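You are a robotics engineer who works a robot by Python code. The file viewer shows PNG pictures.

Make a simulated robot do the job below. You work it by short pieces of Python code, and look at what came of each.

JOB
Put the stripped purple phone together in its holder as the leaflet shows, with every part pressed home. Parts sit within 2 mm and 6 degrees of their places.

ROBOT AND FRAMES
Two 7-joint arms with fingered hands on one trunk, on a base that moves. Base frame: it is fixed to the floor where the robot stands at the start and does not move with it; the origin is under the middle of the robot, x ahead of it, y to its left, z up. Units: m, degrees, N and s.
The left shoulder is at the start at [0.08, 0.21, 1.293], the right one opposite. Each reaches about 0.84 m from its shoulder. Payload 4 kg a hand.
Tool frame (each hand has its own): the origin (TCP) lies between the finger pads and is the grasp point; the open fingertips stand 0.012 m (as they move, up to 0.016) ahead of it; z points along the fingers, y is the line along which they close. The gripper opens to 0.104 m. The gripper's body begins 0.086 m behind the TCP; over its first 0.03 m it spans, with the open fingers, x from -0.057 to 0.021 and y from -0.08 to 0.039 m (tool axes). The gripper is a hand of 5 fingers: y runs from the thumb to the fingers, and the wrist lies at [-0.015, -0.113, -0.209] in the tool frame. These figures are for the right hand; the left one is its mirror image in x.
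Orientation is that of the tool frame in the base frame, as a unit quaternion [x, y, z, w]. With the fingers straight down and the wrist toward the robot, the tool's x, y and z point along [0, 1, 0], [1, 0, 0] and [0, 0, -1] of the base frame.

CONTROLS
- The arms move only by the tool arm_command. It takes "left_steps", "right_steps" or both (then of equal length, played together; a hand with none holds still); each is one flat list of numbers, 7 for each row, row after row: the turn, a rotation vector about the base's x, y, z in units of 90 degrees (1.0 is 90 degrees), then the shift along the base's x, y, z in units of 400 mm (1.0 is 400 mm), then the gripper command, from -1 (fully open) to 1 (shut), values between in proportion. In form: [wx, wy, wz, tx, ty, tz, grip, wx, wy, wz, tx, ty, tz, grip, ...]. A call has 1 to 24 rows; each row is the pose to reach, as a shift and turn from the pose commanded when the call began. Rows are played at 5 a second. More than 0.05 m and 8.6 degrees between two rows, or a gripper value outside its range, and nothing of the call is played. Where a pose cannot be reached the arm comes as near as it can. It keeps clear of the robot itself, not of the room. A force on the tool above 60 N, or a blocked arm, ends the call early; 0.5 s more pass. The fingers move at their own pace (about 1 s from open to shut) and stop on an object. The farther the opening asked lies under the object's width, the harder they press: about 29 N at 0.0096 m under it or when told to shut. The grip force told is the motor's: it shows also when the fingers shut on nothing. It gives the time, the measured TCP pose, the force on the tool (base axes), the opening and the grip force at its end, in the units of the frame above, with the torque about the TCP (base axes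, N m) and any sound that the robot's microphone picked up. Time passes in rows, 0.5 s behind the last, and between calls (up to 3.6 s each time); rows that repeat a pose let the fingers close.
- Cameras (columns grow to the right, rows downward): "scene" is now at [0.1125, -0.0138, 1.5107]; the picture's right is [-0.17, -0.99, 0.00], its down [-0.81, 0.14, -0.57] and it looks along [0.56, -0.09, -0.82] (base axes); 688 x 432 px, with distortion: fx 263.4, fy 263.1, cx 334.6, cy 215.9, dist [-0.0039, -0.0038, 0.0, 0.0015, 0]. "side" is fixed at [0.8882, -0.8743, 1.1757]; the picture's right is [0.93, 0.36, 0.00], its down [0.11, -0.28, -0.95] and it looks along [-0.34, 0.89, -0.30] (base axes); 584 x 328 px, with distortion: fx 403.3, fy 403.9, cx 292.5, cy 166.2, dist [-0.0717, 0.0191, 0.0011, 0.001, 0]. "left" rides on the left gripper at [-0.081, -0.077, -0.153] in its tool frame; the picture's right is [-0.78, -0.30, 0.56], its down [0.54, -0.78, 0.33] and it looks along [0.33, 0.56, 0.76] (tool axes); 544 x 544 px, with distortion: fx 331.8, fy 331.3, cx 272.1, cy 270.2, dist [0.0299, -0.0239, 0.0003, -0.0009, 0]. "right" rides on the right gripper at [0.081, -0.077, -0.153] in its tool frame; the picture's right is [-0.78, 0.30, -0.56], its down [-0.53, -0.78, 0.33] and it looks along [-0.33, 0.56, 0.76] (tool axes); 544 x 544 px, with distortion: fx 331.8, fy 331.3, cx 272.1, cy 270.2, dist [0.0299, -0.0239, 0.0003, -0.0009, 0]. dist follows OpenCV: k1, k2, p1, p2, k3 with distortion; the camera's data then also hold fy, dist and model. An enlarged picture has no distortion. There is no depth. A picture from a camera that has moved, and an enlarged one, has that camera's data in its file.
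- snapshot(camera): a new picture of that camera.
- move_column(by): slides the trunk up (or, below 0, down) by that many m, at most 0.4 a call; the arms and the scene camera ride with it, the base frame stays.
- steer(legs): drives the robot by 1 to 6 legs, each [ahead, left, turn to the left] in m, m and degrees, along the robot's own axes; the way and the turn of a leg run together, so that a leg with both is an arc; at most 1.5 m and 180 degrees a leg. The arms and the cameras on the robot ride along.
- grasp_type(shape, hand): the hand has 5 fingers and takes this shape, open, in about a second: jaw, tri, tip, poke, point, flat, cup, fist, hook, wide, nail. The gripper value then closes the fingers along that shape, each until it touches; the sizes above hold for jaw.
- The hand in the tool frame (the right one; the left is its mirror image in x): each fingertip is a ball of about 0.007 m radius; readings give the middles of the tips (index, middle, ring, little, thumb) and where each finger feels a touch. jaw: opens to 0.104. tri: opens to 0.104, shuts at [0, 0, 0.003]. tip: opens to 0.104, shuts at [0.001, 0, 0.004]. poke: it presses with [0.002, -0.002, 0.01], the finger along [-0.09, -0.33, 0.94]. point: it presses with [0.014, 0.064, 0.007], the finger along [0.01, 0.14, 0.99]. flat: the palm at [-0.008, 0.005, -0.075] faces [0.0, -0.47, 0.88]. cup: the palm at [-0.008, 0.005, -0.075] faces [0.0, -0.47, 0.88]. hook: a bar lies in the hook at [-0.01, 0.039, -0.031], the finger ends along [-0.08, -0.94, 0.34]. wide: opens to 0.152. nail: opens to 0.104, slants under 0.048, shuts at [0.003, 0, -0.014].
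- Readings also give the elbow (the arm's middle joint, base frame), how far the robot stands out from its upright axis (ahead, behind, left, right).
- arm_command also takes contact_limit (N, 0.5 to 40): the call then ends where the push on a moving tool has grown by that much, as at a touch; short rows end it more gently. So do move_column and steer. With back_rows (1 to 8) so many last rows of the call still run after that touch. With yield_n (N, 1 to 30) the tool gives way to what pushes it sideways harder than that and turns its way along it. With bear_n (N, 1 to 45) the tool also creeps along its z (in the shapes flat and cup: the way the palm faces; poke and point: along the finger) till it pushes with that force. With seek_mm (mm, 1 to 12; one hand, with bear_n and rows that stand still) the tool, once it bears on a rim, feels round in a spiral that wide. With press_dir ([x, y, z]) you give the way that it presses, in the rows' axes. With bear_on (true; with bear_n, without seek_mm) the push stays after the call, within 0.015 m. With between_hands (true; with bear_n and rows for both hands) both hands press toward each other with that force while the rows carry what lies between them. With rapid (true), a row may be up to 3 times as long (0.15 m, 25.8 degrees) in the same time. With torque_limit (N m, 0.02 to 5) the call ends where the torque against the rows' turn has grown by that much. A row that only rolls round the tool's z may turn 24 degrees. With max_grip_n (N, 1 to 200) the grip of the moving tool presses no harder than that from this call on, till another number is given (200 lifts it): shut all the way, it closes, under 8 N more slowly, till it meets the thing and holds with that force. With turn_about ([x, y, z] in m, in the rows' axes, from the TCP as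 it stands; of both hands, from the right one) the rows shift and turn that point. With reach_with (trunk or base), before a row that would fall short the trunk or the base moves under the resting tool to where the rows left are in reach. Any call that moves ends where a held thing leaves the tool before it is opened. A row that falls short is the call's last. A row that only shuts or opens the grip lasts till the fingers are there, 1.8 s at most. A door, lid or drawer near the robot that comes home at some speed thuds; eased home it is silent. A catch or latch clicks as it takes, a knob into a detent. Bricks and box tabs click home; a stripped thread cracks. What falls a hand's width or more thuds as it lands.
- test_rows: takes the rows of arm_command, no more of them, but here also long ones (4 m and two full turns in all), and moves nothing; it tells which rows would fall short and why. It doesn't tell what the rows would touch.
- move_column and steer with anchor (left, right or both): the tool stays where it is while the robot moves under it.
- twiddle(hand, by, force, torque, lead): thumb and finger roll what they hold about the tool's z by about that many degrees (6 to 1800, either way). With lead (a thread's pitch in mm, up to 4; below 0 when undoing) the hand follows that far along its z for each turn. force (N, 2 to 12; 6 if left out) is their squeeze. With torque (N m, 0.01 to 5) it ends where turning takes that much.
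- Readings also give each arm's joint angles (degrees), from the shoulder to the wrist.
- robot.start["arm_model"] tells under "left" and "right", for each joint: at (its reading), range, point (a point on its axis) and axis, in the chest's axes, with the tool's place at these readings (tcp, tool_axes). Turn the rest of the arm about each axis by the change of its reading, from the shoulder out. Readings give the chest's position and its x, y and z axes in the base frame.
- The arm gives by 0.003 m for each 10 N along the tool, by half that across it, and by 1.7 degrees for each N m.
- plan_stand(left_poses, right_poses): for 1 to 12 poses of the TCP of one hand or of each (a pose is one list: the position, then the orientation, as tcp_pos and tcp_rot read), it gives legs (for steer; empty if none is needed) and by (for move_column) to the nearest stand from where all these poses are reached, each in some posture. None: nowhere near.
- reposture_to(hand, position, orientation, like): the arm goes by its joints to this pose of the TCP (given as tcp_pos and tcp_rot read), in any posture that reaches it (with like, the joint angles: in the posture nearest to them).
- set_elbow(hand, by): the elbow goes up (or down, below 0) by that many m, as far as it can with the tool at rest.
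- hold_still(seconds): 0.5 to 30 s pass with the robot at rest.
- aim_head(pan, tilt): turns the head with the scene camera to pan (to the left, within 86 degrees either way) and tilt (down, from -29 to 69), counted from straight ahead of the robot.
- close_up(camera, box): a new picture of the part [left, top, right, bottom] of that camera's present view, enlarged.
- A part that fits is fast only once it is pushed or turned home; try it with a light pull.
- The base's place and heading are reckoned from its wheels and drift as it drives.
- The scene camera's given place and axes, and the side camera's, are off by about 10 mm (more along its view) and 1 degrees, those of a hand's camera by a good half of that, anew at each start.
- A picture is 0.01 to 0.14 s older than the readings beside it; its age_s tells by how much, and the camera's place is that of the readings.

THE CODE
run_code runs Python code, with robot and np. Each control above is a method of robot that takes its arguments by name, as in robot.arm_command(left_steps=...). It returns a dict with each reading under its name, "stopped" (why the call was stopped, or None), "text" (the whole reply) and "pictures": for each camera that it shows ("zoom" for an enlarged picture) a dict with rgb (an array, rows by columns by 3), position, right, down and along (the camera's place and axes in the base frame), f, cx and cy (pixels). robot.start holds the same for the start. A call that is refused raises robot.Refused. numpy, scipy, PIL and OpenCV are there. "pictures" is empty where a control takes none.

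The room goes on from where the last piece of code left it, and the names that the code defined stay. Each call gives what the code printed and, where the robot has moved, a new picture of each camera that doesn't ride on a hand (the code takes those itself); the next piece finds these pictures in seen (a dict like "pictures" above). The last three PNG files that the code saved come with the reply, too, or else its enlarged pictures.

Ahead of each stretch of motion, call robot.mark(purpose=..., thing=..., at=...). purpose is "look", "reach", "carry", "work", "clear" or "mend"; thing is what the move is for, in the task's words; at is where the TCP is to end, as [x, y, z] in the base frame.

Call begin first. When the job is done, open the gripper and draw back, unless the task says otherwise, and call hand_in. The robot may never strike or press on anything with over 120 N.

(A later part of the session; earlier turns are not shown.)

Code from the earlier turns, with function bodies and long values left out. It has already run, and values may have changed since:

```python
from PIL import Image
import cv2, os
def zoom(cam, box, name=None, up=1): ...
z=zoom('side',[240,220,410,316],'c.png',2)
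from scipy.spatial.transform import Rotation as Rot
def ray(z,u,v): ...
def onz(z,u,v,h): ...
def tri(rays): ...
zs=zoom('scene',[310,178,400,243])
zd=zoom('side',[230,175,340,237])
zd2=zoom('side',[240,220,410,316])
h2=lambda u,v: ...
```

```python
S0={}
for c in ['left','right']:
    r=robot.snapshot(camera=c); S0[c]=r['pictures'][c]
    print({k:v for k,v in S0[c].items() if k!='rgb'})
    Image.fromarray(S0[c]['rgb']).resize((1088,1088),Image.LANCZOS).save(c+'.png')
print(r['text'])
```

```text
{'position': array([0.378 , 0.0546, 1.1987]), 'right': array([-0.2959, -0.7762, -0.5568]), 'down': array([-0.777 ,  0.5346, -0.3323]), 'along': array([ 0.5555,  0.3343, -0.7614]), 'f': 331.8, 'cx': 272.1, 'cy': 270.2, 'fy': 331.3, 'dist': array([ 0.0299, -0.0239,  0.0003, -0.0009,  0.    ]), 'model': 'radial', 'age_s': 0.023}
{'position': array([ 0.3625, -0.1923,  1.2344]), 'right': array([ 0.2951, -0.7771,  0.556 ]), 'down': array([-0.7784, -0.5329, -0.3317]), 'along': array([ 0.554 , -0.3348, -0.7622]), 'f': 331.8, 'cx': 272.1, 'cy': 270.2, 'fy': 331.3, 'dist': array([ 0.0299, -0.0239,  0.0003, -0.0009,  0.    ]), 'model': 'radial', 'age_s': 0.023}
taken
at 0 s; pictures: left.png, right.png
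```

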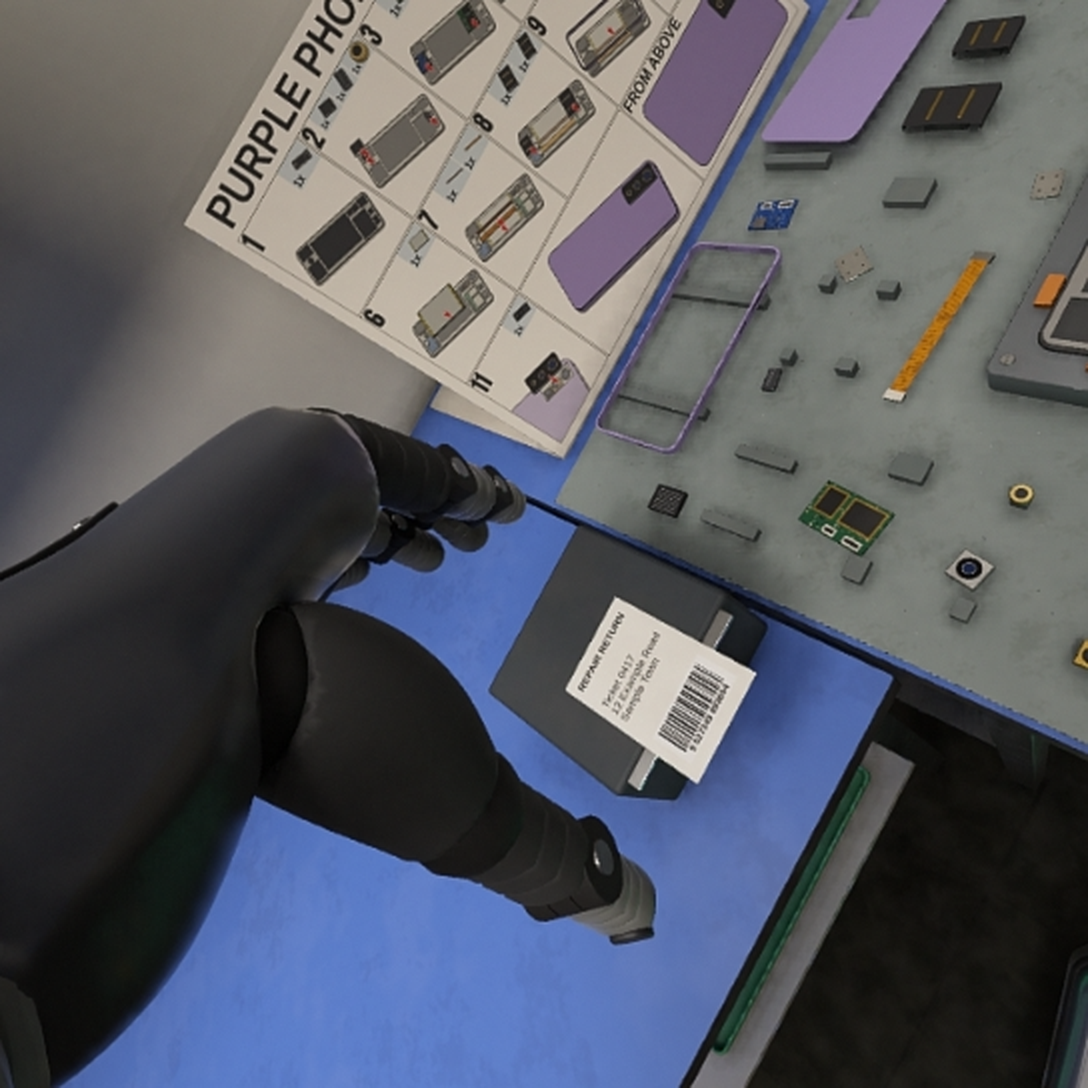

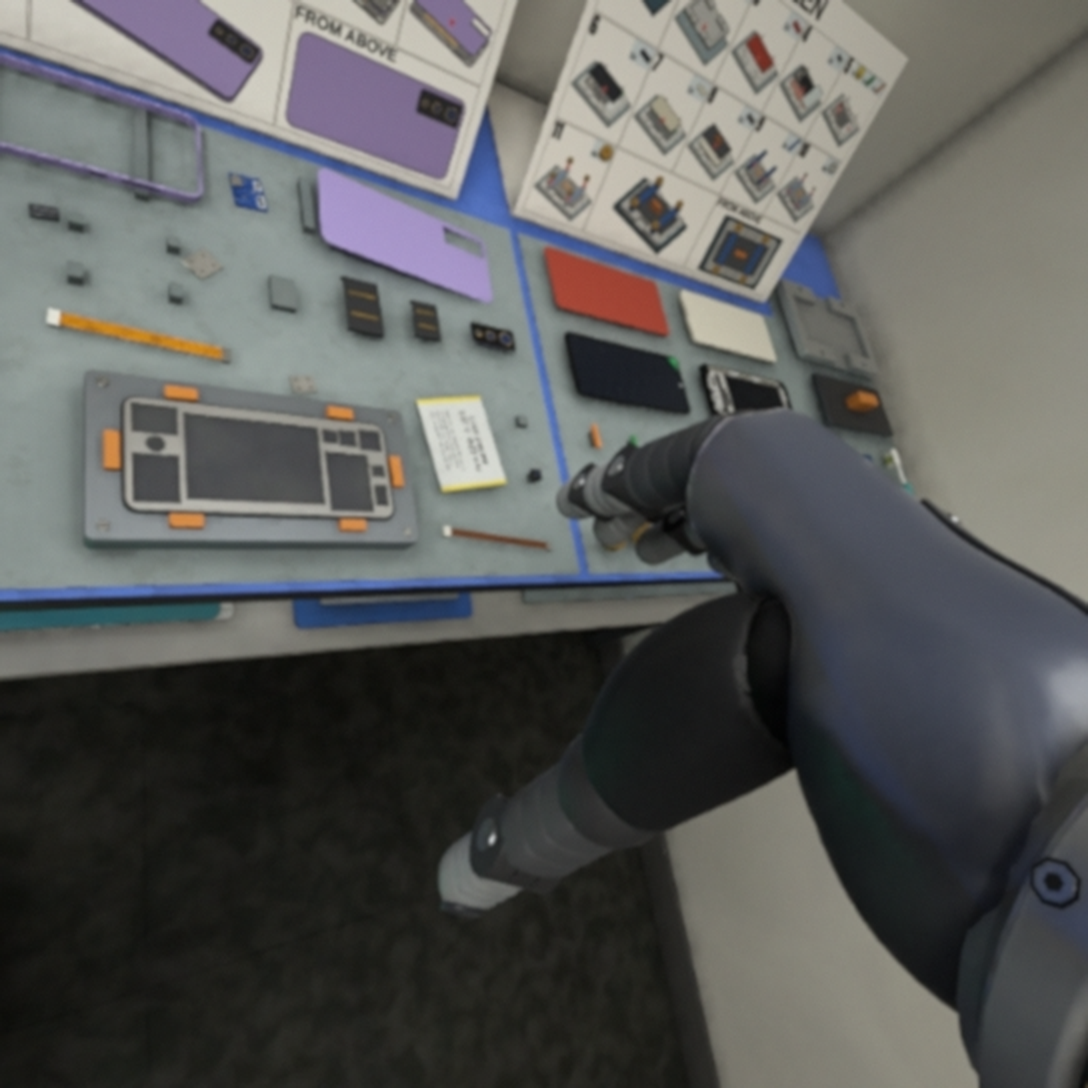

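```python
import time
def proj(z,P):
    P=np.asarray(P,float)-np.array(z['position'])
    x=P@np.array(z['right']);y=P@np.array(z['down']);w=P@np.array(z['along'])
    x=x/w;y=y/w
    if 'dist' in z and z['dist'] is not None:
        k1,k2,p1,p2,k3=z['dist'];r2=x*x+y*y;g=1+k1*r2+k2*r2*r2
        x,y=x*g+2*p1*x*y+p2*(r2+2*x*x),y*g+p1*(r2+2*y*y)+2*p2*x*y
    return np.stack([z['cx']+z['f']*x,z['cy']+z.get('fy',z['f'])*y],-1)
th=np.radians(33.1); Vv=np.array([np.cos(th),np.sin(th),0]); Uu=np.array([np.sin(th),-np.cos(th),0]); O=np.array([0.592,-0.166,0])
def ortho(z,h,u0,u1,v0,v1,res,O=None,U=None,V=None):
    O=globals()['O'] if O is None else O; U=Uu if U is None else U; V=Vv if V is None else V
    us=np.arange(u0,u1,res);vs=np.arange(v1,v0,-res)
    P=O[None,None]*[1,1,0]+us[None,:,None]*U+vs[:,None,None]*V+np.array([0,0,h])
    px=proj(z,P).astype(np.float32)
    return cv2.remap(z['rgb'],px[...,0],px[...,1],cv2.INTER_CUBIC)
z=zoom('scene',[215,120,450,290])
im=ortho(z,0.81,-0.35,0.35,-0.15,0.35,0.0005)
for u in np.arange(-0.3,0.31,0.1):
    x=int((u+0.35)/0.0005);cv2.line(im,(x,0),(x,999),(255,255,0),1);cv2.putText(im,'%.1f'%u,(x,15),0,0.5,(255,255,0))
for v in np.arange(-0.1,0.31,0.1):
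    y=int((0.35-v)/0.0005);cv2.line(im,(0,y),(1399,y),(255,255,0),1);cv2.putText(im,'%.1f'%v,(0,y),0,0.5,(255,255,0))
Image.fromarray(im).save('a.png')
print('robot in bench', (-O)@Uu,(-O)@Vv)
z=zoom('scene',[150,220,520,432],'b.png',2)
z=zoom('side',[0,0,584,328],'c.png',2)
```

```text
robot in bench -0.46235366787953486 -0.4052765547109045
at 0 s; pictures: a.png, b.png, c.png
```

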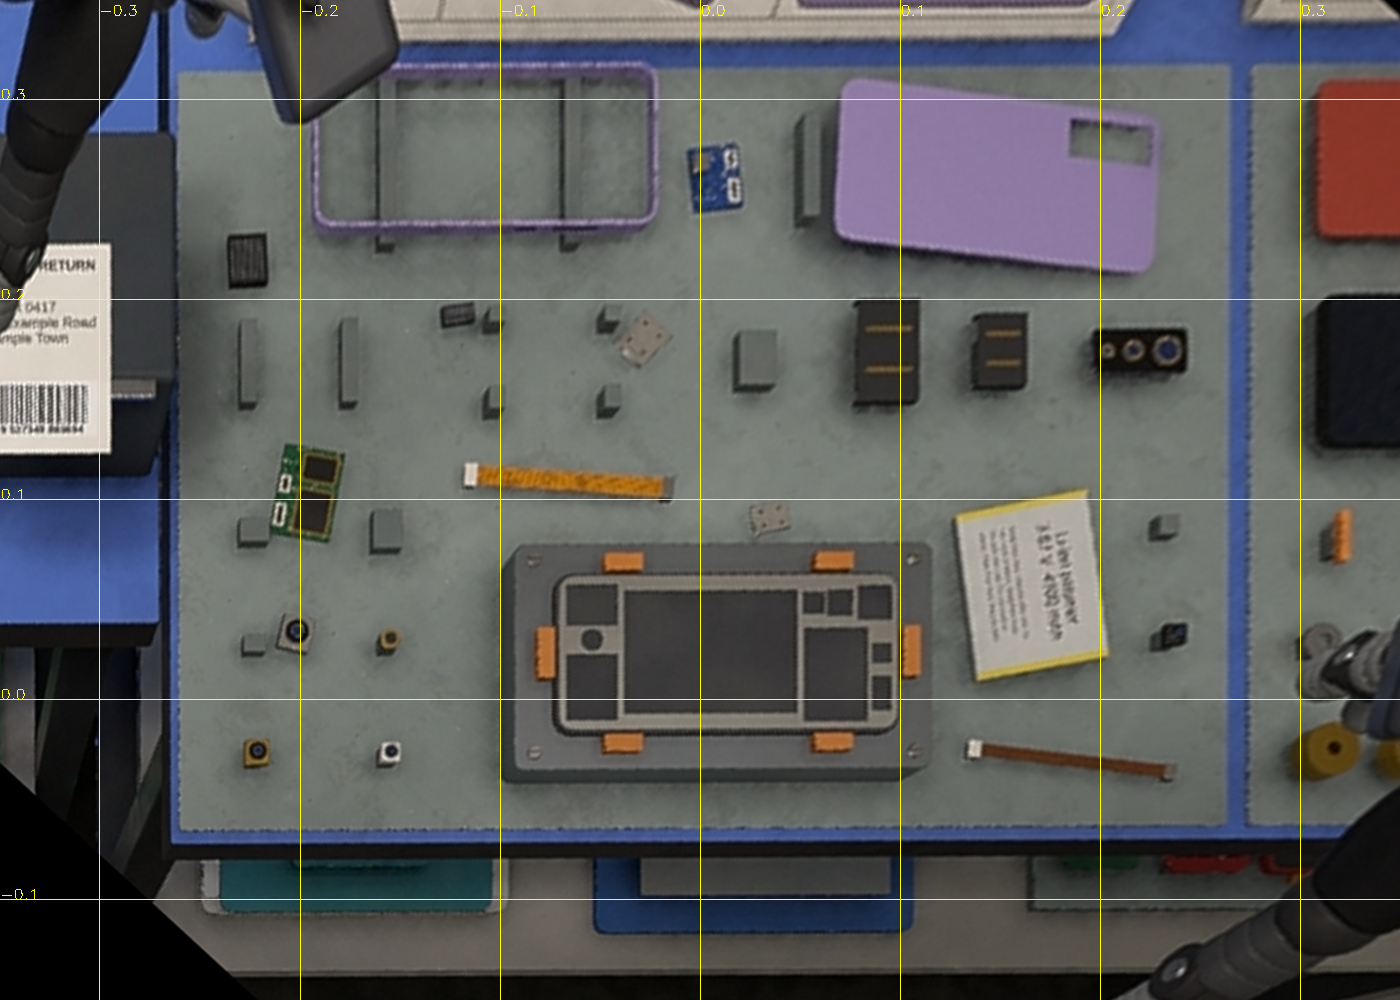

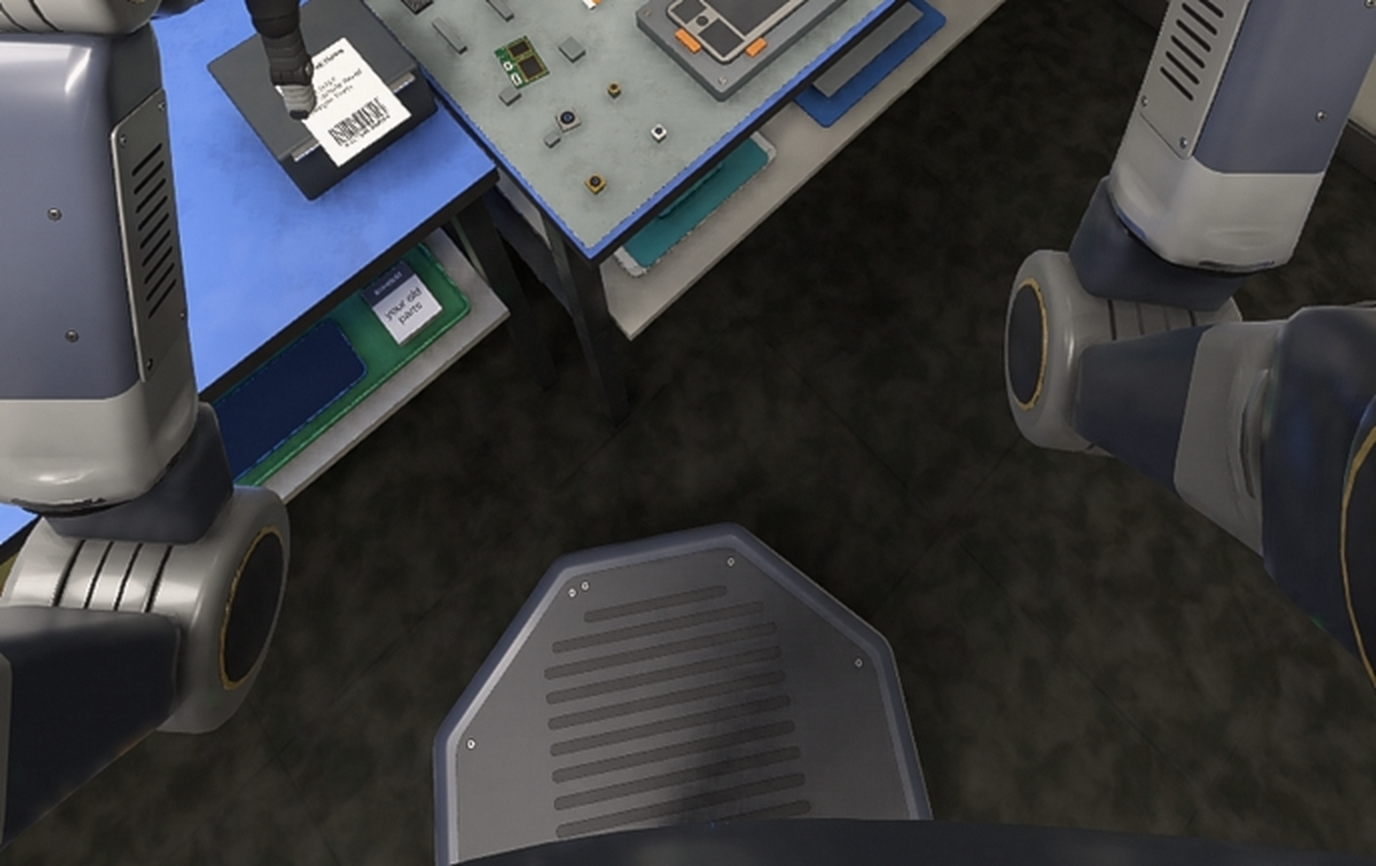

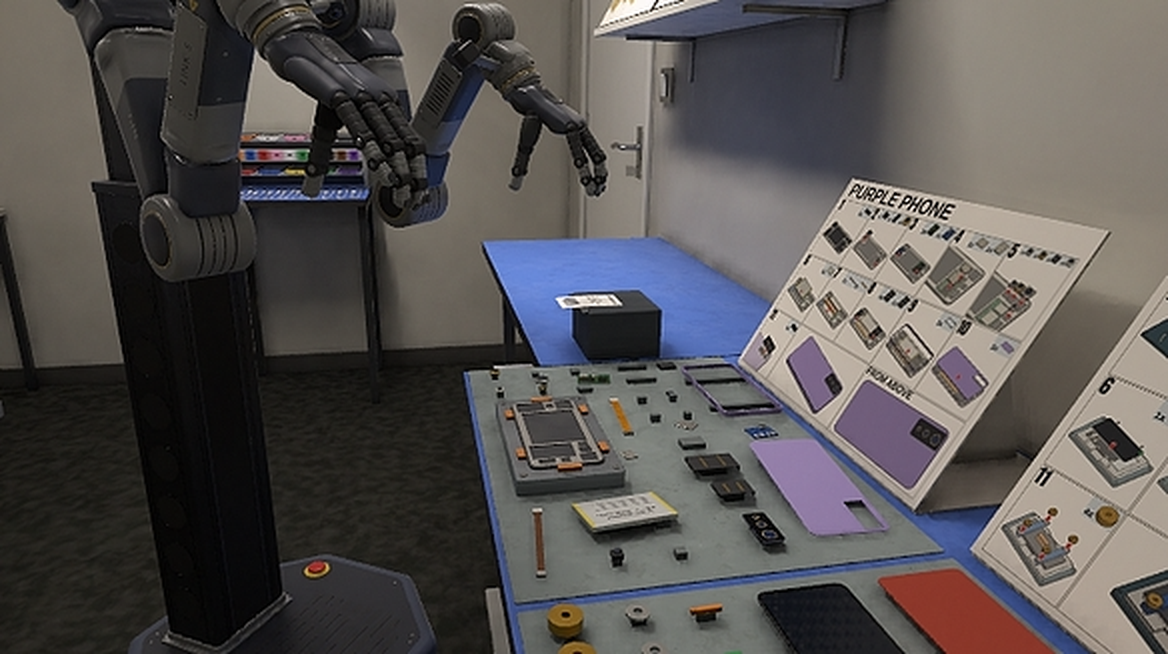

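```python
from scipy.optimize import least_squares
AM=robot.start['arm_model']
def fk(side,q,upto=None):
    m=AM[side];R=np.eye(3);t=np.zeros(3);pts=[]
    for i in range(7):
        a=np.array(m['axis'][i]);a/=np.linalg.norm(a);p=np.array(m['point'][i])
        pts.append(R@p+t)
        Ri=Rot.from_rotvec(a*np.radians(q[i]-m['at'][i])).as_matrix()
        t=t+R@(p-Ri@p);R=R@Ri
    return R@np.array(m['tcp'])+t,R@np.array(m['tool_axes']).T,pts
def Rdown(yaw):
    c,s=np.cos(np.radians(yaw)),np.sin(np.radians(yaw))
    return np.array([[-s,c,0],[c,s,0],[0,0,-1.]]).T
def ik(side,p,R,q0):
    rg=np.array(AM[side]['range']);mid=rg.mean(1);half=(rg[:,1]-rg[:,0])/2
    def f(q):
        pp,RR,_=fk(side,q)
        return np.r_[(pp-p)*1000,Rot.from_matrix(RR@R.T).as_rotvec()*300,((q-mid)/half)**3*0.3]
    s=least_squares(f,np.clip(q0,rg[:,0]+1,rg[:,1]-1),bounds=(rg[:,0],rg[:,1]),max_nfev=60)
    return s.x,np.linalg.norm(s.fun[:6]),np.min(np.minimum(s.x-rg[:,0],rg[:,1]-s.x))
targets={'speaker':(-.225,.22,-90),'speaker0':(-.225,.22,0),'gold':(-.22,-.03,0),'frame':(-.11,.27,0),'back':(.15,.255,-5),'glass':(.22,.17,0),'blk':(.23,.03,0),'brown':(.185,-.03,-7),'batt':(.165,.05,-80),'h0':(-.06,0,0),'h1':(.08,0,0),'h0r':(-.06,0,-90),'h1r':(.08,0,-90),'orange':(-.065,.105,-4)}
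for ru,rv,dz in [(0.1,-0.40,0),(0.1,-0.36,0),(0.15,-0.36,0),(0.1,-0.36,-0.05),(0.15,-0.36,-0.06),(0.15,-0.40,-0.08)]:
    print(ru,rv,dz)
    for k,(u,v,yw) in targets.items():
        out=[]
        for hz in (0.815,0.88):
            p=np.array([v-rv,-(u-ru),hz-1.2944-dz])
            q,e,mg=ik('left',p,Rdown(yw),np.array([-10,30,0,80,0,-70,0.]))
            out.append('%4.1f/%3.0f'%(e,mg))
        print('  ',k.ljust(9),out,np.round(q))
```

```text
0.1 -0.4 0
   speaker   ['48.3/  0', '29.4/  0'] [  22.   70.   -4.    2.   38.  -85. -119.]
   speaker0  [' 0.0/ 49', ' 0.0/ 53'] [  7.  35.  17.  62.   5. -62. -25.]
   gold      [' 0.0/ 45', ' 0.0/ 34'] [ -3. -12.  32. 113.  24. -70. -29.]
   frame     [' 0.0/ 38', ' 0.0/ 50'] [ -2.  41.   9.  52.  -2. -56.  -5.]
   back      [' 0.0/ 14', ' 0.0/ 32'] [-27.  51.  -0.  34. -16. -52.  28.]
   glass     [' 0.0/ 32', ' 0.0/ 45'] [-36.  44.  -8.  47. -21. -64.  48.]
   blk       [' 0.0/ 44', ' 0.0/ 34'] [-38.  27. -23.  75. -21. -81.  61.]
   brown     [' 0.0/ 45', ' 0.0/ 35'] [-45.  11. -13.  93. -26. -80.  50.]
   batt      [' 0.0/ 50', ' 0.0/ 42'] [ -1.  28. -34.  75.  42. -73. -48.]
   h0        [' 0.0/ 44', ' 0.0/ 33'] [ -6. -11.  -3. 114.  -6. -66.   9.]
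   h1        [' 0.0/ 51', ' 0.0/ 39'] [-28.   1. -12. 103. -23. -76.  40.]
   h0r       [' 0.0/ 21', ' 0.0/ 16'] [ 48.  20. -48.  89.  52. -99. -82.]
   h1r       [' 0.0/ 34', ' 0.0/ 26'] [ 12.  17. -31.  88.  43. -89. -66.]
   orange    [' 0.0/ 60', ' 0.0/ 48'] [-10.  10.   6.  95.  -1. -67.  -1.]
0.1 -0.36 0
   speaker   ['21.9/  0', ' 2.1/  0'] [  24.   69.  -24.    2.   58.  -88. -120.]
   speaker0  [' 0.0/ 61', ' 0.0/ 49'] [  7.  28.  17.  73.   7. -66. -26.]
   gold      [' 0.0/ 41', ' 0.0/ 30'] [  4. -20.  29. 117.  28. -68. -32.]
   frame     [' 0.0/ 52', ' 0.0/ 55'] [ -4.  33.  10.  65.  -2. -60.  -6.]
   back      [' 0.0/ 35', ' 0.0/ 47'] [-27.  42.  -3.  49. -15. -59.  30.]
   glass     [' 0.0/ 44', ' 0.0/ 45'] [-33.  38. -19.  57. -17. -70.  53.]
   blk       [' 0.0/ 41', ' 0.0/ 31'] [-49.  22. -14.  80. -27. -84.  61.]
   brown     [' 0.0/ 42', ' 0.0/ 32'] [-44.   7. -20.  98. -28. -83.  55.]
   batt      [' 0.0/ 48', ' 0.0/ 38'] [ -8.  20. -23.  84.  35. -77. -48.]
   h0        [' 0.0/ 39', ' 0.0/ 28'] [ -3. -20.  -7. 119.  -8. -63.  10.]
   h1        [' 0.0/ 49', ' 0.0/ 39'] [ -6.  -6. -37. 108. -28. -76.  42.]
   h0r       [' 0.0/ 18', ' 0.0/ 10'] [  47.    9.  -40.   97.   44. -105.  -86.]
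   h1r       [' 0.0/ 33', ' 0.0/ 25'] [ 18.  10. -37.  96.  40. -90. -66.]
   orange    [' 0.0/ 55', ' 0.0/ 45'] [-13.   2.   9. 102.  -1. -68.   0.]
0.15 -0.36 0
   speaker   ['37.5/  0', '18.3/  0'] [  28.   70.  -11.    2.   43.  -89. -123.]
   speaker0  [' 0.0/ 55', ' 0.0/ 49'] [ 12.  32.  22.  68.   9. -66. -35.]
   gold      [' 0.0/ 46', ' 0.0/ 35'] [  6. -12.  39. 112.  33. -75. -44.]
   frame     [' 0.0/ 51', ' 0.0/ 54'] [  2.  34.  12.  63.   2. -61. -14.]
   back      [' 0.0/ 44', ' 0.0/ 55'] [-24.  38.   1.  57. -13. -60.  21.]
   glass     [' 0.0/ 55', ' 0.0/ 44'] [-29.  31. -16.  67. -18. -71.  46.]
   blk       [' 0.0/ 43', ' 0.0/ 32'] [-39.  15. -19.  90. -26. -83.  56.]
   brown     [' 0.0/ 48', ' 0.0/ 36'] [-12.  -2. -44. 106. -29. -79.  48.]
   batt      [' 0.0/ 43', ' 0.0/ 35'] [ 10.  18. -36.  88.  40. -80. -52.]
   h0        [' 0.0/ 39', ' 0.0/ 27'] [  0. -20.   4. 120.   3. -63.  -4.]
   h1        [' 0.0/ 44', ' 0.0/ 33'] [-11. -12. -21. 114. -24. -71.  32.]
   h0r       [' 0.0/ 15', ' 0.0/  9'] [  66.   15.  -54.   94.   51. -106.  -90.]
   h1r       [' 0.0/ 28', ' 0.0/ 18'] [ 21.   7. -28.  98.  40. -97. -75.]
   orange    [' 0.0/ 55', ' 0.0/ 45'] [  3.   2.   3. 102.   6. -68. -10.]
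0.1 -0.36 -0.05
   speaker   [' 6.3/  0', ' 0.0/ 16'] [  32.   70.  -60.   18.   91.  -91. -109.]
   speaker0  [' 0.0/ 52', ' 0.0/ 42'] [ 17.  30.   2.  79.  11. -73. -19.]
   gold      [' 0.0/ 32', ' 0.0/ 22'] [ -3. -16.  38. 125.  28. -79. -28.]
   frame     [' 0.0/ 57', ' 0.0/ 46'] [ -7.  36.  14.  71.  -4. -69.  -7.]
   back      [' 0.0/ 45', ' 0.0/ 47'] [-22.  45. -14.  56.  -8. -68.  31.]
   glass     [' 0.0/ 48', ' 0.0/ 37'] [-33.  40. -17.  64. -16. -78.  49.]
   blk       [' 0.0/ 34', ' 0.0/ 22'] [-41.  26. -24.  86. -23. -93.  60.]
   brown     [' 0.0/ 34', ' 0.0/ 23'] [-49.  11. -15. 104. -27. -92.  50.]
   batt      [' 0.0/ 41', ' 0.0/ 33'] [ -0.  25. -35.  90.  39. -82. -40.]
   h0        [' 0.0/ 30', ' 0.0/ 20'] [-39. -17.  22. 127.  -5. -76.  19.]
   h1        [' 0.0/ 41', ' 0.0/ 27'] [-17.  -0. -29. 115. -26. -88.  41.]
   h0r       [' 0.0/ 12', ' 0.0/ 14'] [  68.   24.  -70.  103.   61. -101.  -71.]
   h1r       [' 0.0/ 26', ' 0.0/ 19'] [ 18.  14. -37. 102.  43. -96. -58.]
   orange    [' 0.0/ 47', ' 0.0/ 37'] [-13.   6.   9. 109.  -1. -78.  -0.]
0.15 -0.36 -0.06
   speaker   ['19.6/  0', ' 4.9/  0'] [  29.   75.  -20.    2.   52.  -95. -120.]
   speaker0  [' 0.0/ 50', ' 0.0/ 39'] [ 19.  34.  10.  75.  11. -76. -28.]
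   gold      [' 0.0/ 36', ' 0.0/ 26'] [ -6.  -5.  55. 120.  31. -89. -40.]
   frame     [' 0.0/ 55', ' 0.0/ 44'] [  1.  37.  12.  70.   1. -71. -13.]
   back      [' 0.0/ 54', ' 0.0/ 45'] [-20.  41.  -6.  64.  -9. -70.  21.]
   glass     [' 0.0/ 46', ' 0.0/ 35'] [-32.  34.  -9.  74. -18. -80.  40.]
   blk       [' 0.0/ 33', ' 0.0/ 23'] [-46.  19. -11.  96. -27. -92.  50.]
   brown     [' 0.0/ 37', ' 0.0/ 23'] [-42.   4. -15. 113. -27. -92.  44.]
   batt      [' 0.0/ 35', ' 0.0/ 26'] [  7.  22. -33.  95.  41. -89. -45.]
   h0        [' 0.0/ 28', ' 0.0/ 18'] [ -6. -15.   9. 129.   4. -77.  -2.]
   h1        [' 0.0/ 34', ' 0.0/ 25'] [ -3.  -7. -31. 122. -23. -84.  29.]
   h0r       [' 0.0/ 11', ' 0.0/  9'] [  72.   28.  -66.  101.   66. -106.  -76.]
   h1r       [' 0.0/ 19', ' 0.0/ 16'] [ 40.  17. -53. 105.  51. -99. -60.]
   orange    [' 0.0/ 45', ' 0.0/ 34'] [  8.   7.  -2. 110.   6. -81.  -8.]
0.15 -0.4 -0.08
   speaker   ['41.1/  0', '28.6/  0'] [  27.   78.   -3.    2.   36.  -94. -118.]
   speaker0  [' 0.0/ 51', ' 0.0/ 40'] [ 14.  43.  16.  66.   6. -75. -29.]
   gold      [' 0.0/ 36', ' 0.0/ 21'] [ 29.   5.  16. 117.  24. -94. -38.]
   frame     [' 0.0/ 51', ' 0.0/ 46'] [ -2.  46.  18.  60.  -4. -69. -15.]
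   back      [' 0.0/ 44', ' 0.0/ 47'] [-18.  49.  -9.  54.  -6. -68.  21.]
   glass     [' 0.0/ 46', ' 0.0/ 36'] [-25.  42. -17.  67. -12. -79.  41.]
   blk       [' 0.0/ 33', ' 0.0/ 23'] [-41.  25. -11.  93. -24. -92.  45.]
   brown     [' 0.0/ 35', ' 0.0/ 22'] [-45.  11.  -6. 110. -23. -93.  37.]
   batt      [' 0.0/ 35', ' 0.0/ 25'] [  4.  31. -29.  88.  44. -90. -46.]
   h0        [' 0.0/ 31', ' 0.0/ 23'] [-15.  -3.  18. 124.   3. -84.  -2.]
   h1        [' 0.0/ 37', ' 0.0/ 26'] [-37.   4.   6. 118. -18. -89.  26.]
   h0r       [' 0.0/ 16', ' 0.0/ 13'] [  62.   37.  -62.   95.   72. -102.  -72.]
   h1r       [' 0.0/ 22', ' 0.0/ 16'] [ 30.  26. -45.  99.  55. -99. -58.]
   orange    [' 0.0/ 44', ' 0.0/ 31'] [  1.  17.   5. 103.   5. -84.  -9.]
at 0 s; pictures: none, as the robot has not moved
```

```python
z=zoom('right',[40,180,130,270],'a.png',2);print(z['f'])
z=zoom('left',[390,220,480,310],'b.png',2);print(z['f'])
z=zoom('left',[420,115,510,205],'c.png',2);print(z['f'])
```

```text
2017.0
2009.7
2015.2
at 0 s; pictures: a.png, b.png, c.png
```

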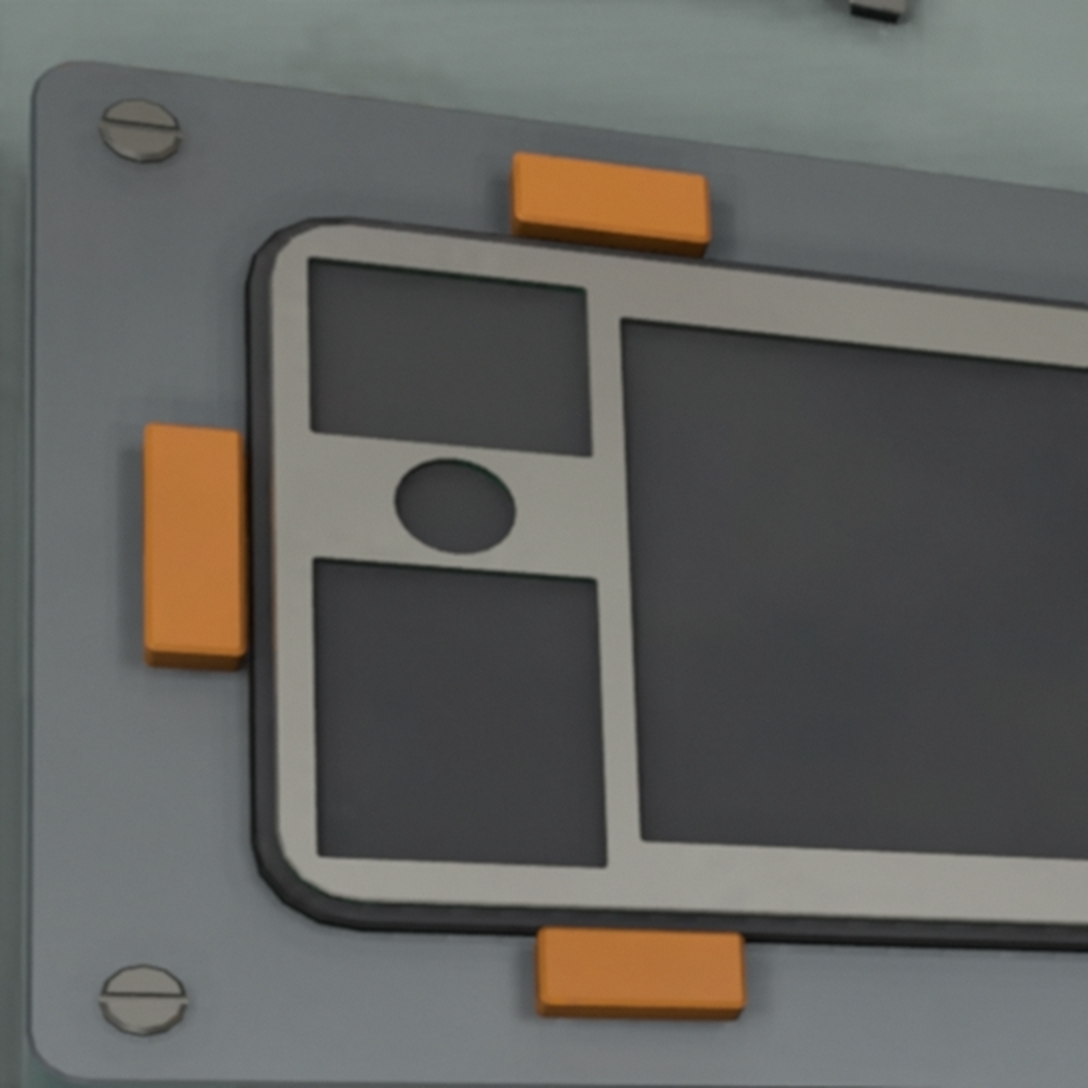

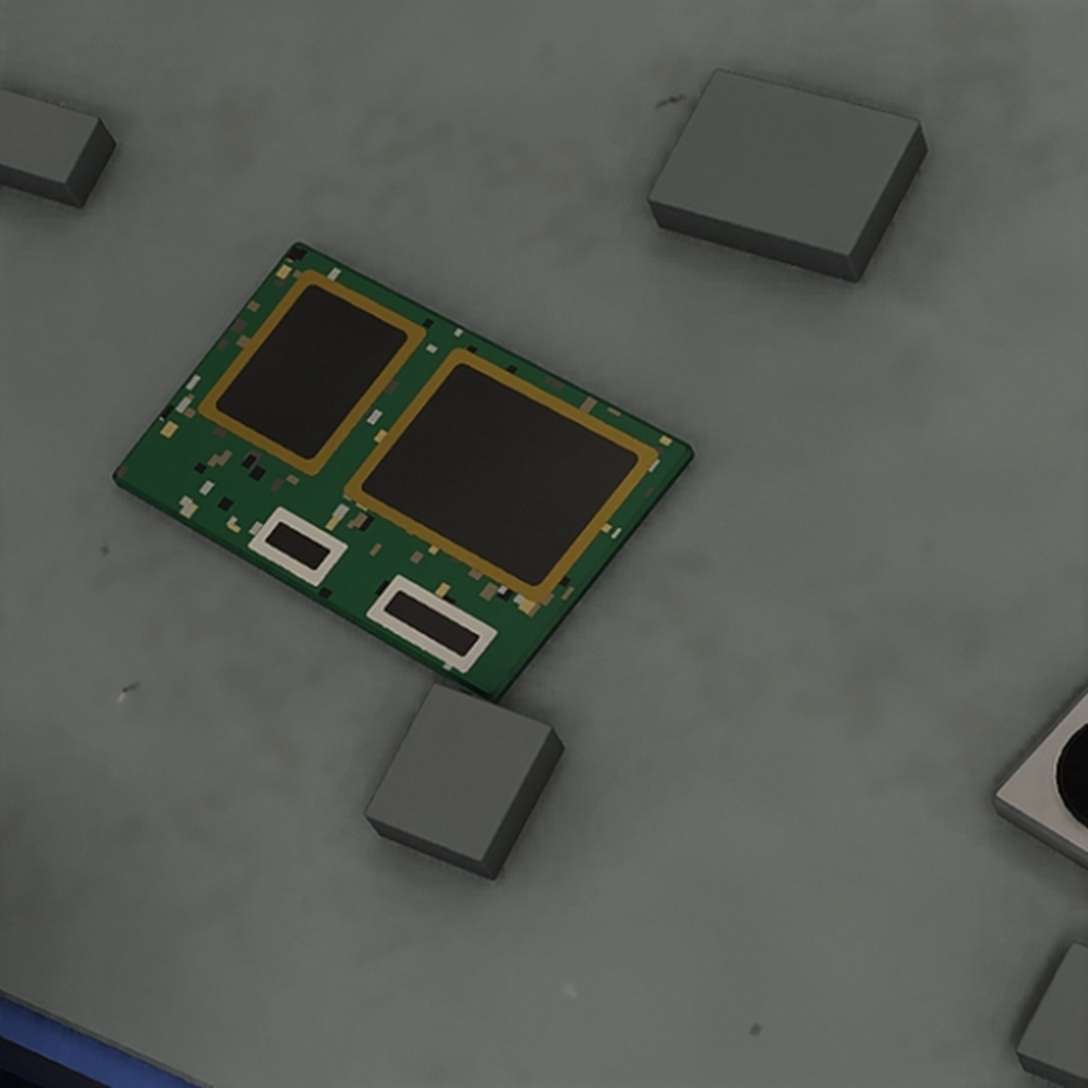

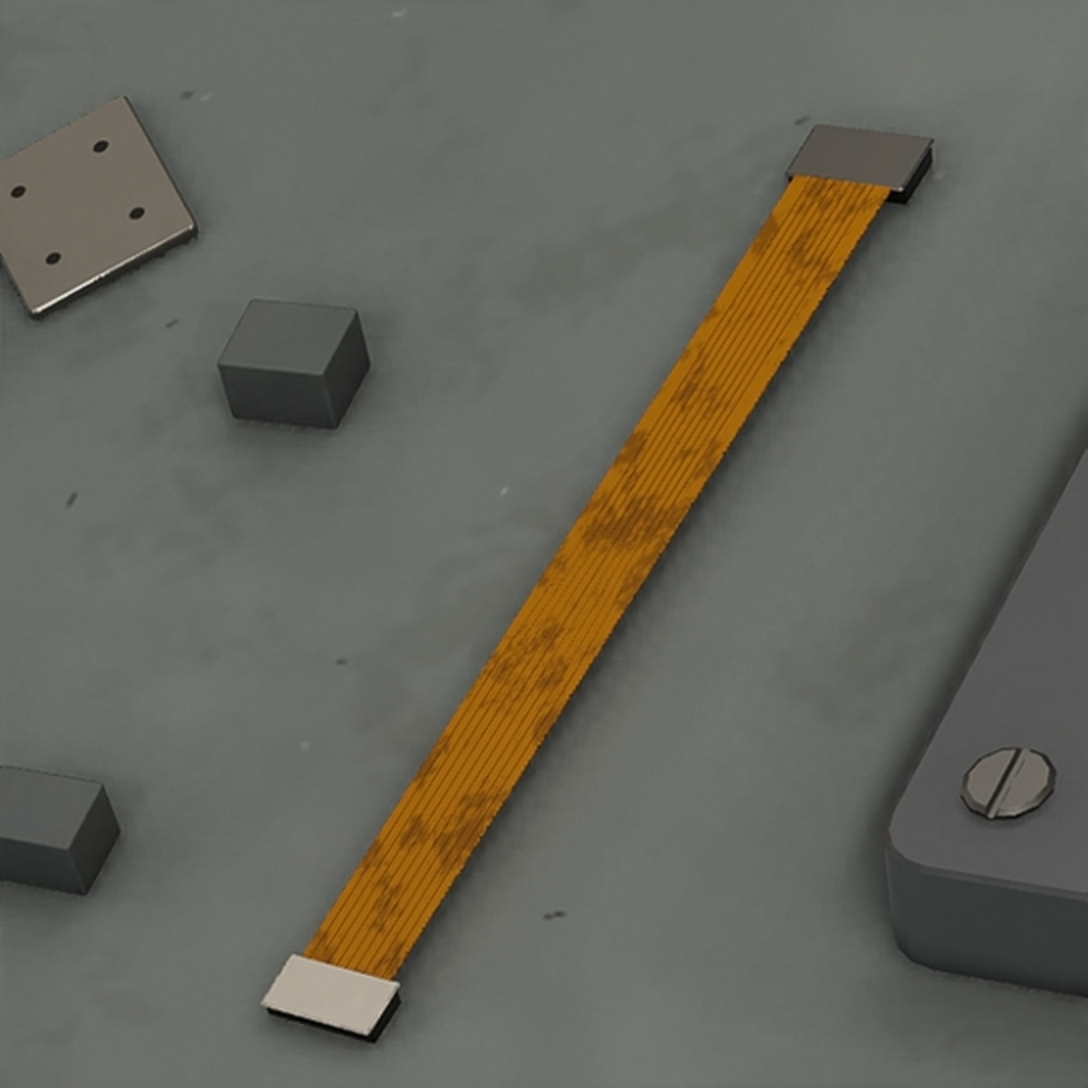

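```python
import pickle
SIZE={'scene':(688,432),'side':(584,328),'left':(544,544),'right':(544,544)}
LAST=dict(robot.start)
VIEWS={}
def capture(name,cam,box,mag=6,ov=0.12):
    W,H=SIZE[cam]; tw,thh=W/mag,H/mag
    l,t,r_,b=box; l=max(l,0);t=max(t,0);r_=min(r_,W);b=min(b,H)
    nx=max(1,int(np.ceil((r_-l-tw*ov)/(tw*(1-ov)))));ny=max(1,int(np.ceil((b-t-thh*ov)/(thh*(1-ov)))))
    xs=np.linspace(l,r_-tw,nx) if nx>1 else [np.clip((l+r_-tw)/2,0,W-tw)]
    ys=np.linspace(t,b-thh,ny) if ny>1 else [np.clip((t+b-thh)/2,0,H-thh)]
    tiles=[zoom(cam,[x,y,x+tw,y+thh]) for y in ys for x in xs]
    v=dict(name=name,cam=cam,tiles=tiles,p=np.array(tiles[0]['position']),R=np.array([tiles[0]['right'],tiles[0]['down'],tiles[0]['along']]).T,
           read={k:x for k,x in LAST.items() if k not in('pictures','text','arm_model')})
    U_,_,Vt=np.linalg.svd(v['R']);v['R']=U_@Vt
    VIEWS[name]=v
    return v
t0=time.time()
capture('p_scene','scene',[230,135,430,280]);print(time.time()-t0)
capture('p_side','side',[225,175,480,310])
capture('p_left','left',[280,0,544,350])
capture('p_right','right',[0,25,290,305])
print({k:len(v['tiles']) for k,v in VIEWS.items()},time.time()-t0)
z=zoom('side',[60,230,300,328],'a.png',2)
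z=zoom('right',[0,250,380,420],'b.png',2)
```

```text
7.055749416351318
{'p_scene': 6, 'p_side': 9, 'p_left': 20, 'p_right': 16} 54.35753154754639
at 0 s; pictures: a.png, b.png
```

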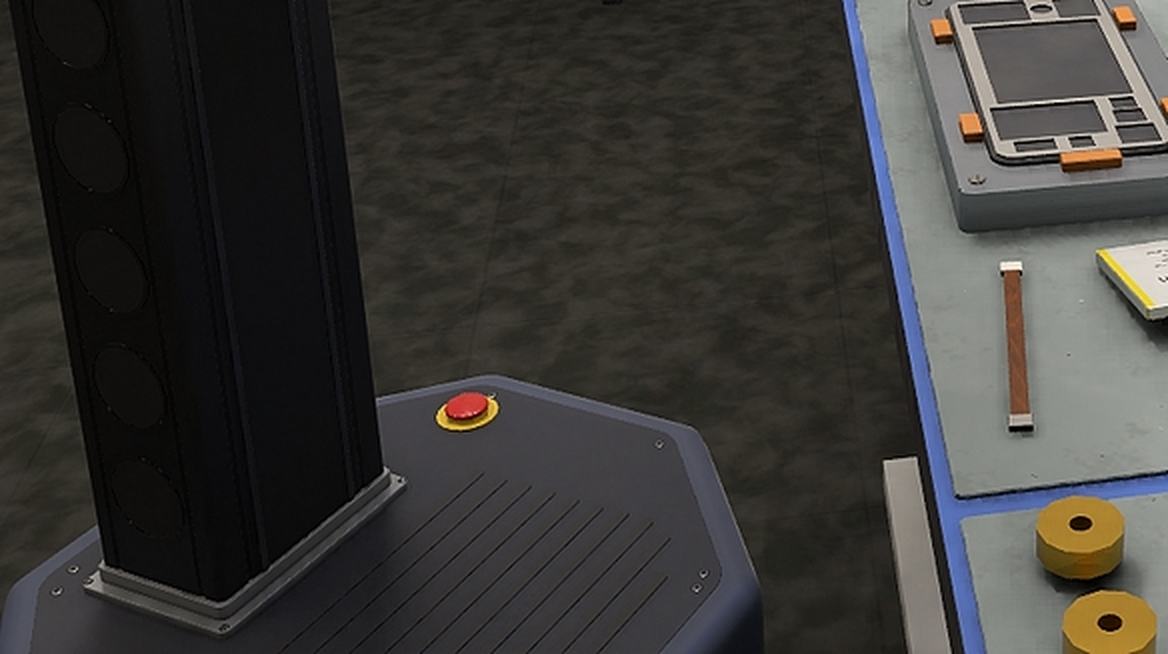

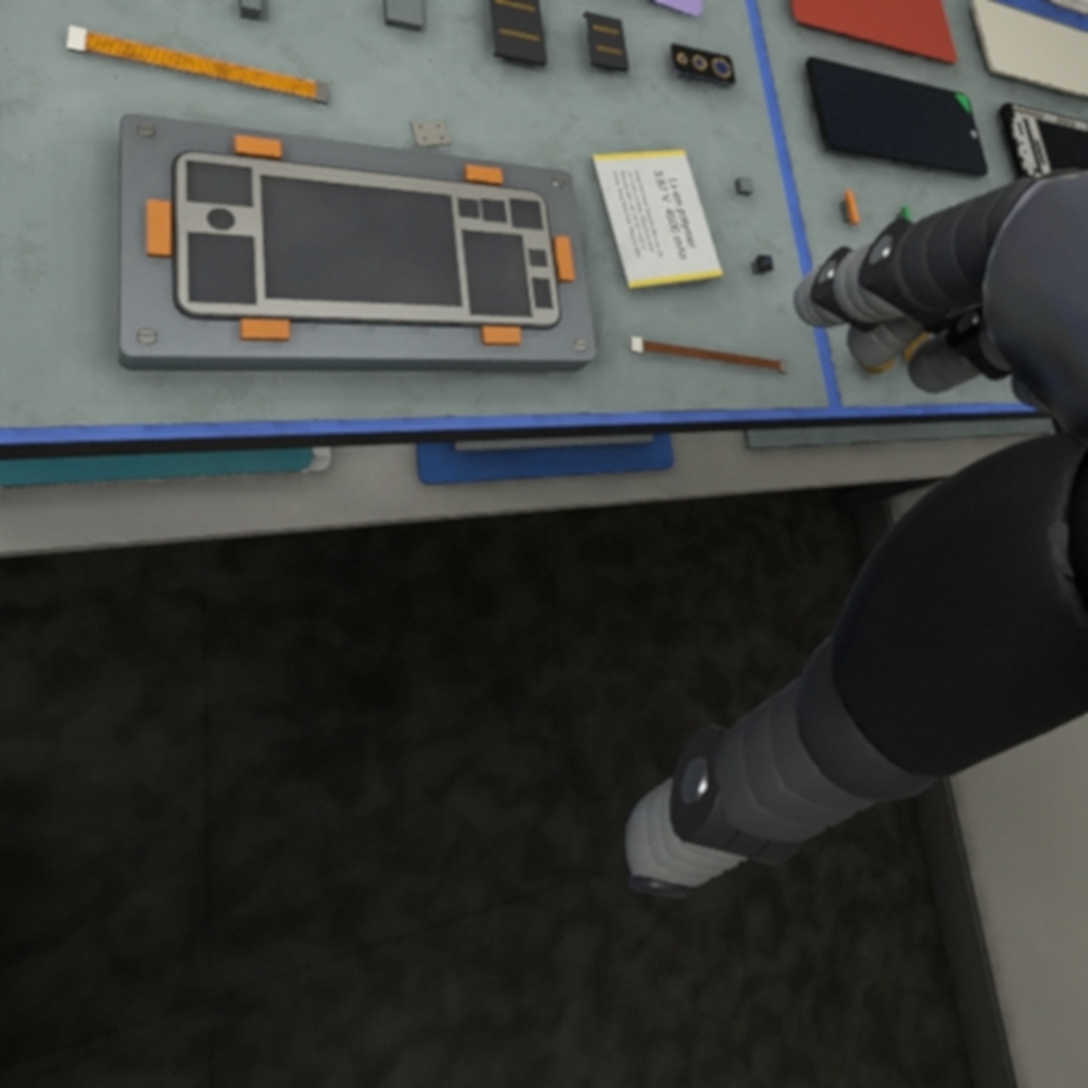

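```python
def show(r,keys=('time','left_tcp_pos','left_tcp_rot','left_wrist_force','left_gripper_width','left_gripper_force')):
    global LAST
    LAST=r
    print('stopped:',r.get('stopped'))
    print(r['text'])
robot.mark(purpose='reach',thing='the holder of the purple phone',at=[0.64,-0.075,1.045])
r=robot.steer(legs=[[0.198,-0.5255,33.1]]); show(r)
```

```text
stopped: None
time: 3.4
left_tcp_pos: [0.6417, -0.0817, 1.0467]
left_tcp_rot: [0.476, 0.88, -0.001, -0.001]
left_wrist_force: [-0.3, 0.1, -0.7]
left_moment: [0.01, -0.02, 0.01]
left_gripper_width: 0.1036
left_gripper_force: 0.0
left_shape: jaw
left_fingertips: [[-0.0065, 0.0586, 0.0028], [0.0112, 0.0589, 0.0038], [0.0282, 0.0596, 0.0001], [0.0436, 0.0576, -0.0189], [0.0003, -0.0594, 0.0018]]
left_joint angles: [-6.7, 22.2, -6.6, 119.6, -5.9, -105.5, 10.2]
left_elbow: [0.3741, -0.1833, 1.0087]
right_tcp_pos: [0.8517, -0.4346, 1.0826]
right_tcp_rot: [0.475, 0.88, -0.001, 0.0]
right_wrist_force: [-0.7, 1.1, 1.3]
right_moment: [-0.06, -0.01, 0.01]
right_gripper_width: 0.1036
right_gripper_force: 0.1
right_shape: jaw
right_fingertips: [[0.0052, 0.0576, 0.0032], [-0.0111, 0.0588, 0.0039], [-0.0283, 0.0582, 0.0004], [-0.043, 0.0565, -0.0185], [0.0009, -0.059, 0.0016]]
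right_joint angles: [17.6, 28.4, 0.0, 122.6, 11.6, -114.8, -9.3]
right_elbow: [0.6398, -0.545, 1.0211]
trunk travel left (down, up): [-0.668, 0.172]
robot x, y, heading: [0.3406, -0.4476, 33.1]
stands out: [0.53, 0.27, 0.283, 0.333]
chest position: [0.3391, -0.4453, 1.2931]
chest axes: [[0.8366, 0.5478, -0.0016], [-0.5478, 0.8366, -0.0011], [0.0007, 0.0018, 1.0]]
head pan, tilt: [-9.5, 55.4]
at 3 s; pictures: scene, side
```

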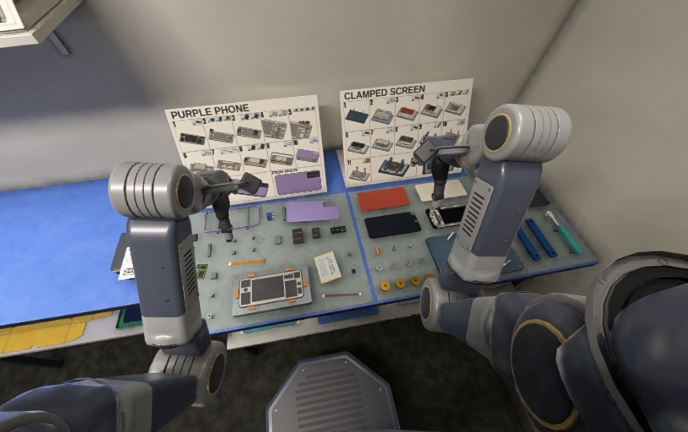

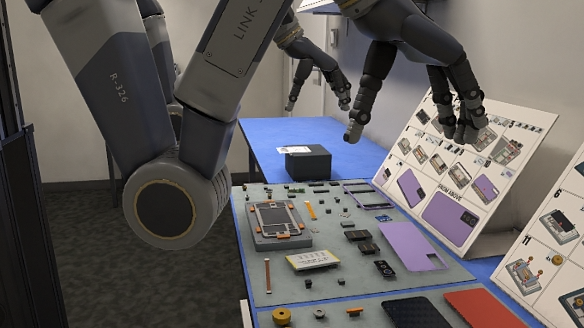

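```python
robot.mark(purpose='reach',thing='loudspeaker',at=[0.6417,-0.0817,1.0467])
r=robot.grasp_type(shape='nail',hand='left'); show(r)
s=robot.snapshot(camera='left')['pictures']['left']
Image.fromarray(s['rgb']).resize((1088,1088),Image.LANCZOS).save('a.png')
z=zoom('side',[270,40,370,120],'b.png',2)
s=robot.snapshot(camera='right')['pictures']['right']
Image.fromarray(s['rgb']).save('c.png')
```

```text
stopped: None
time: 4.3
left_tcp_pos: [0.6428, -0.0834, 1.0467]
left_tcp_rot: [0.476, 0.88, 0.0, -0.002]
left_wrist_force: [-0.3, 0.0, 1.4]
left_moment: [-0.01, 0.0, 0.0]
left_gripper_width: 0.0982
left_gripper_force: 0.0
left_shape: nail
left_fingertips: [[0.0, 0.0577, 0.0011], [0.009, -0.0031, -0.045], [0.0257, -0.0073, -0.0517], [0.037, -0.0089, -0.0567], [0.0003, -0.0594, 0.0018]]
left_joint angles: [-6.7, 22.3, -6.6, 119.6, -5.9, -105.5, 10.2]
left_elbow: [0.3741, -0.1833, 1.0087]
right_tcp_pos: [0.8527, -0.4355, 1.0811]
right_tcp_rot: [0.475, 0.88, -0.001, 0.0]
right_wrist_force: [-1.3, 0.2, -0.2]
right_moment: [0.04, 0.0, -0.02]
right_gripper_width: 0.1036
right_gripper_force: 0.1
right_shape: jaw
right_fingertips: [[0.0052, 0.0576, 0.0032], [-0.0111, 0.0588, 0.0039], [-0.0283, 0.0582, 0.0004], [-0.043, 0.0565, -0.0185], [0.0009, -0.059, 0.0016]]
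right_joint angles: [17.6, 28.4, 0.0, 122.6, 11.6, -114.8, -9.3]
right_elbow: [0.6398, -0.545, 1.0211]
trunk travel left (down, up): [-0.668, 0.172]
robot x, y, heading: [0.3407, -0.4477, 33.1]
stands out: [0.521, 0.27, 0.281, 0.335]
chest position: [0.341, -0.4477, 1.2918]
chest axes: [[0.8366, 0.5477, -0.0022], [-0.5477, 0.8367, 0.0005], [0.0021, 0.0008, 1.0]]
head pan, tilt: [-9.5, 55.4]
at 4 s; pictures: scene, side, a.png, b.png, c.png
```

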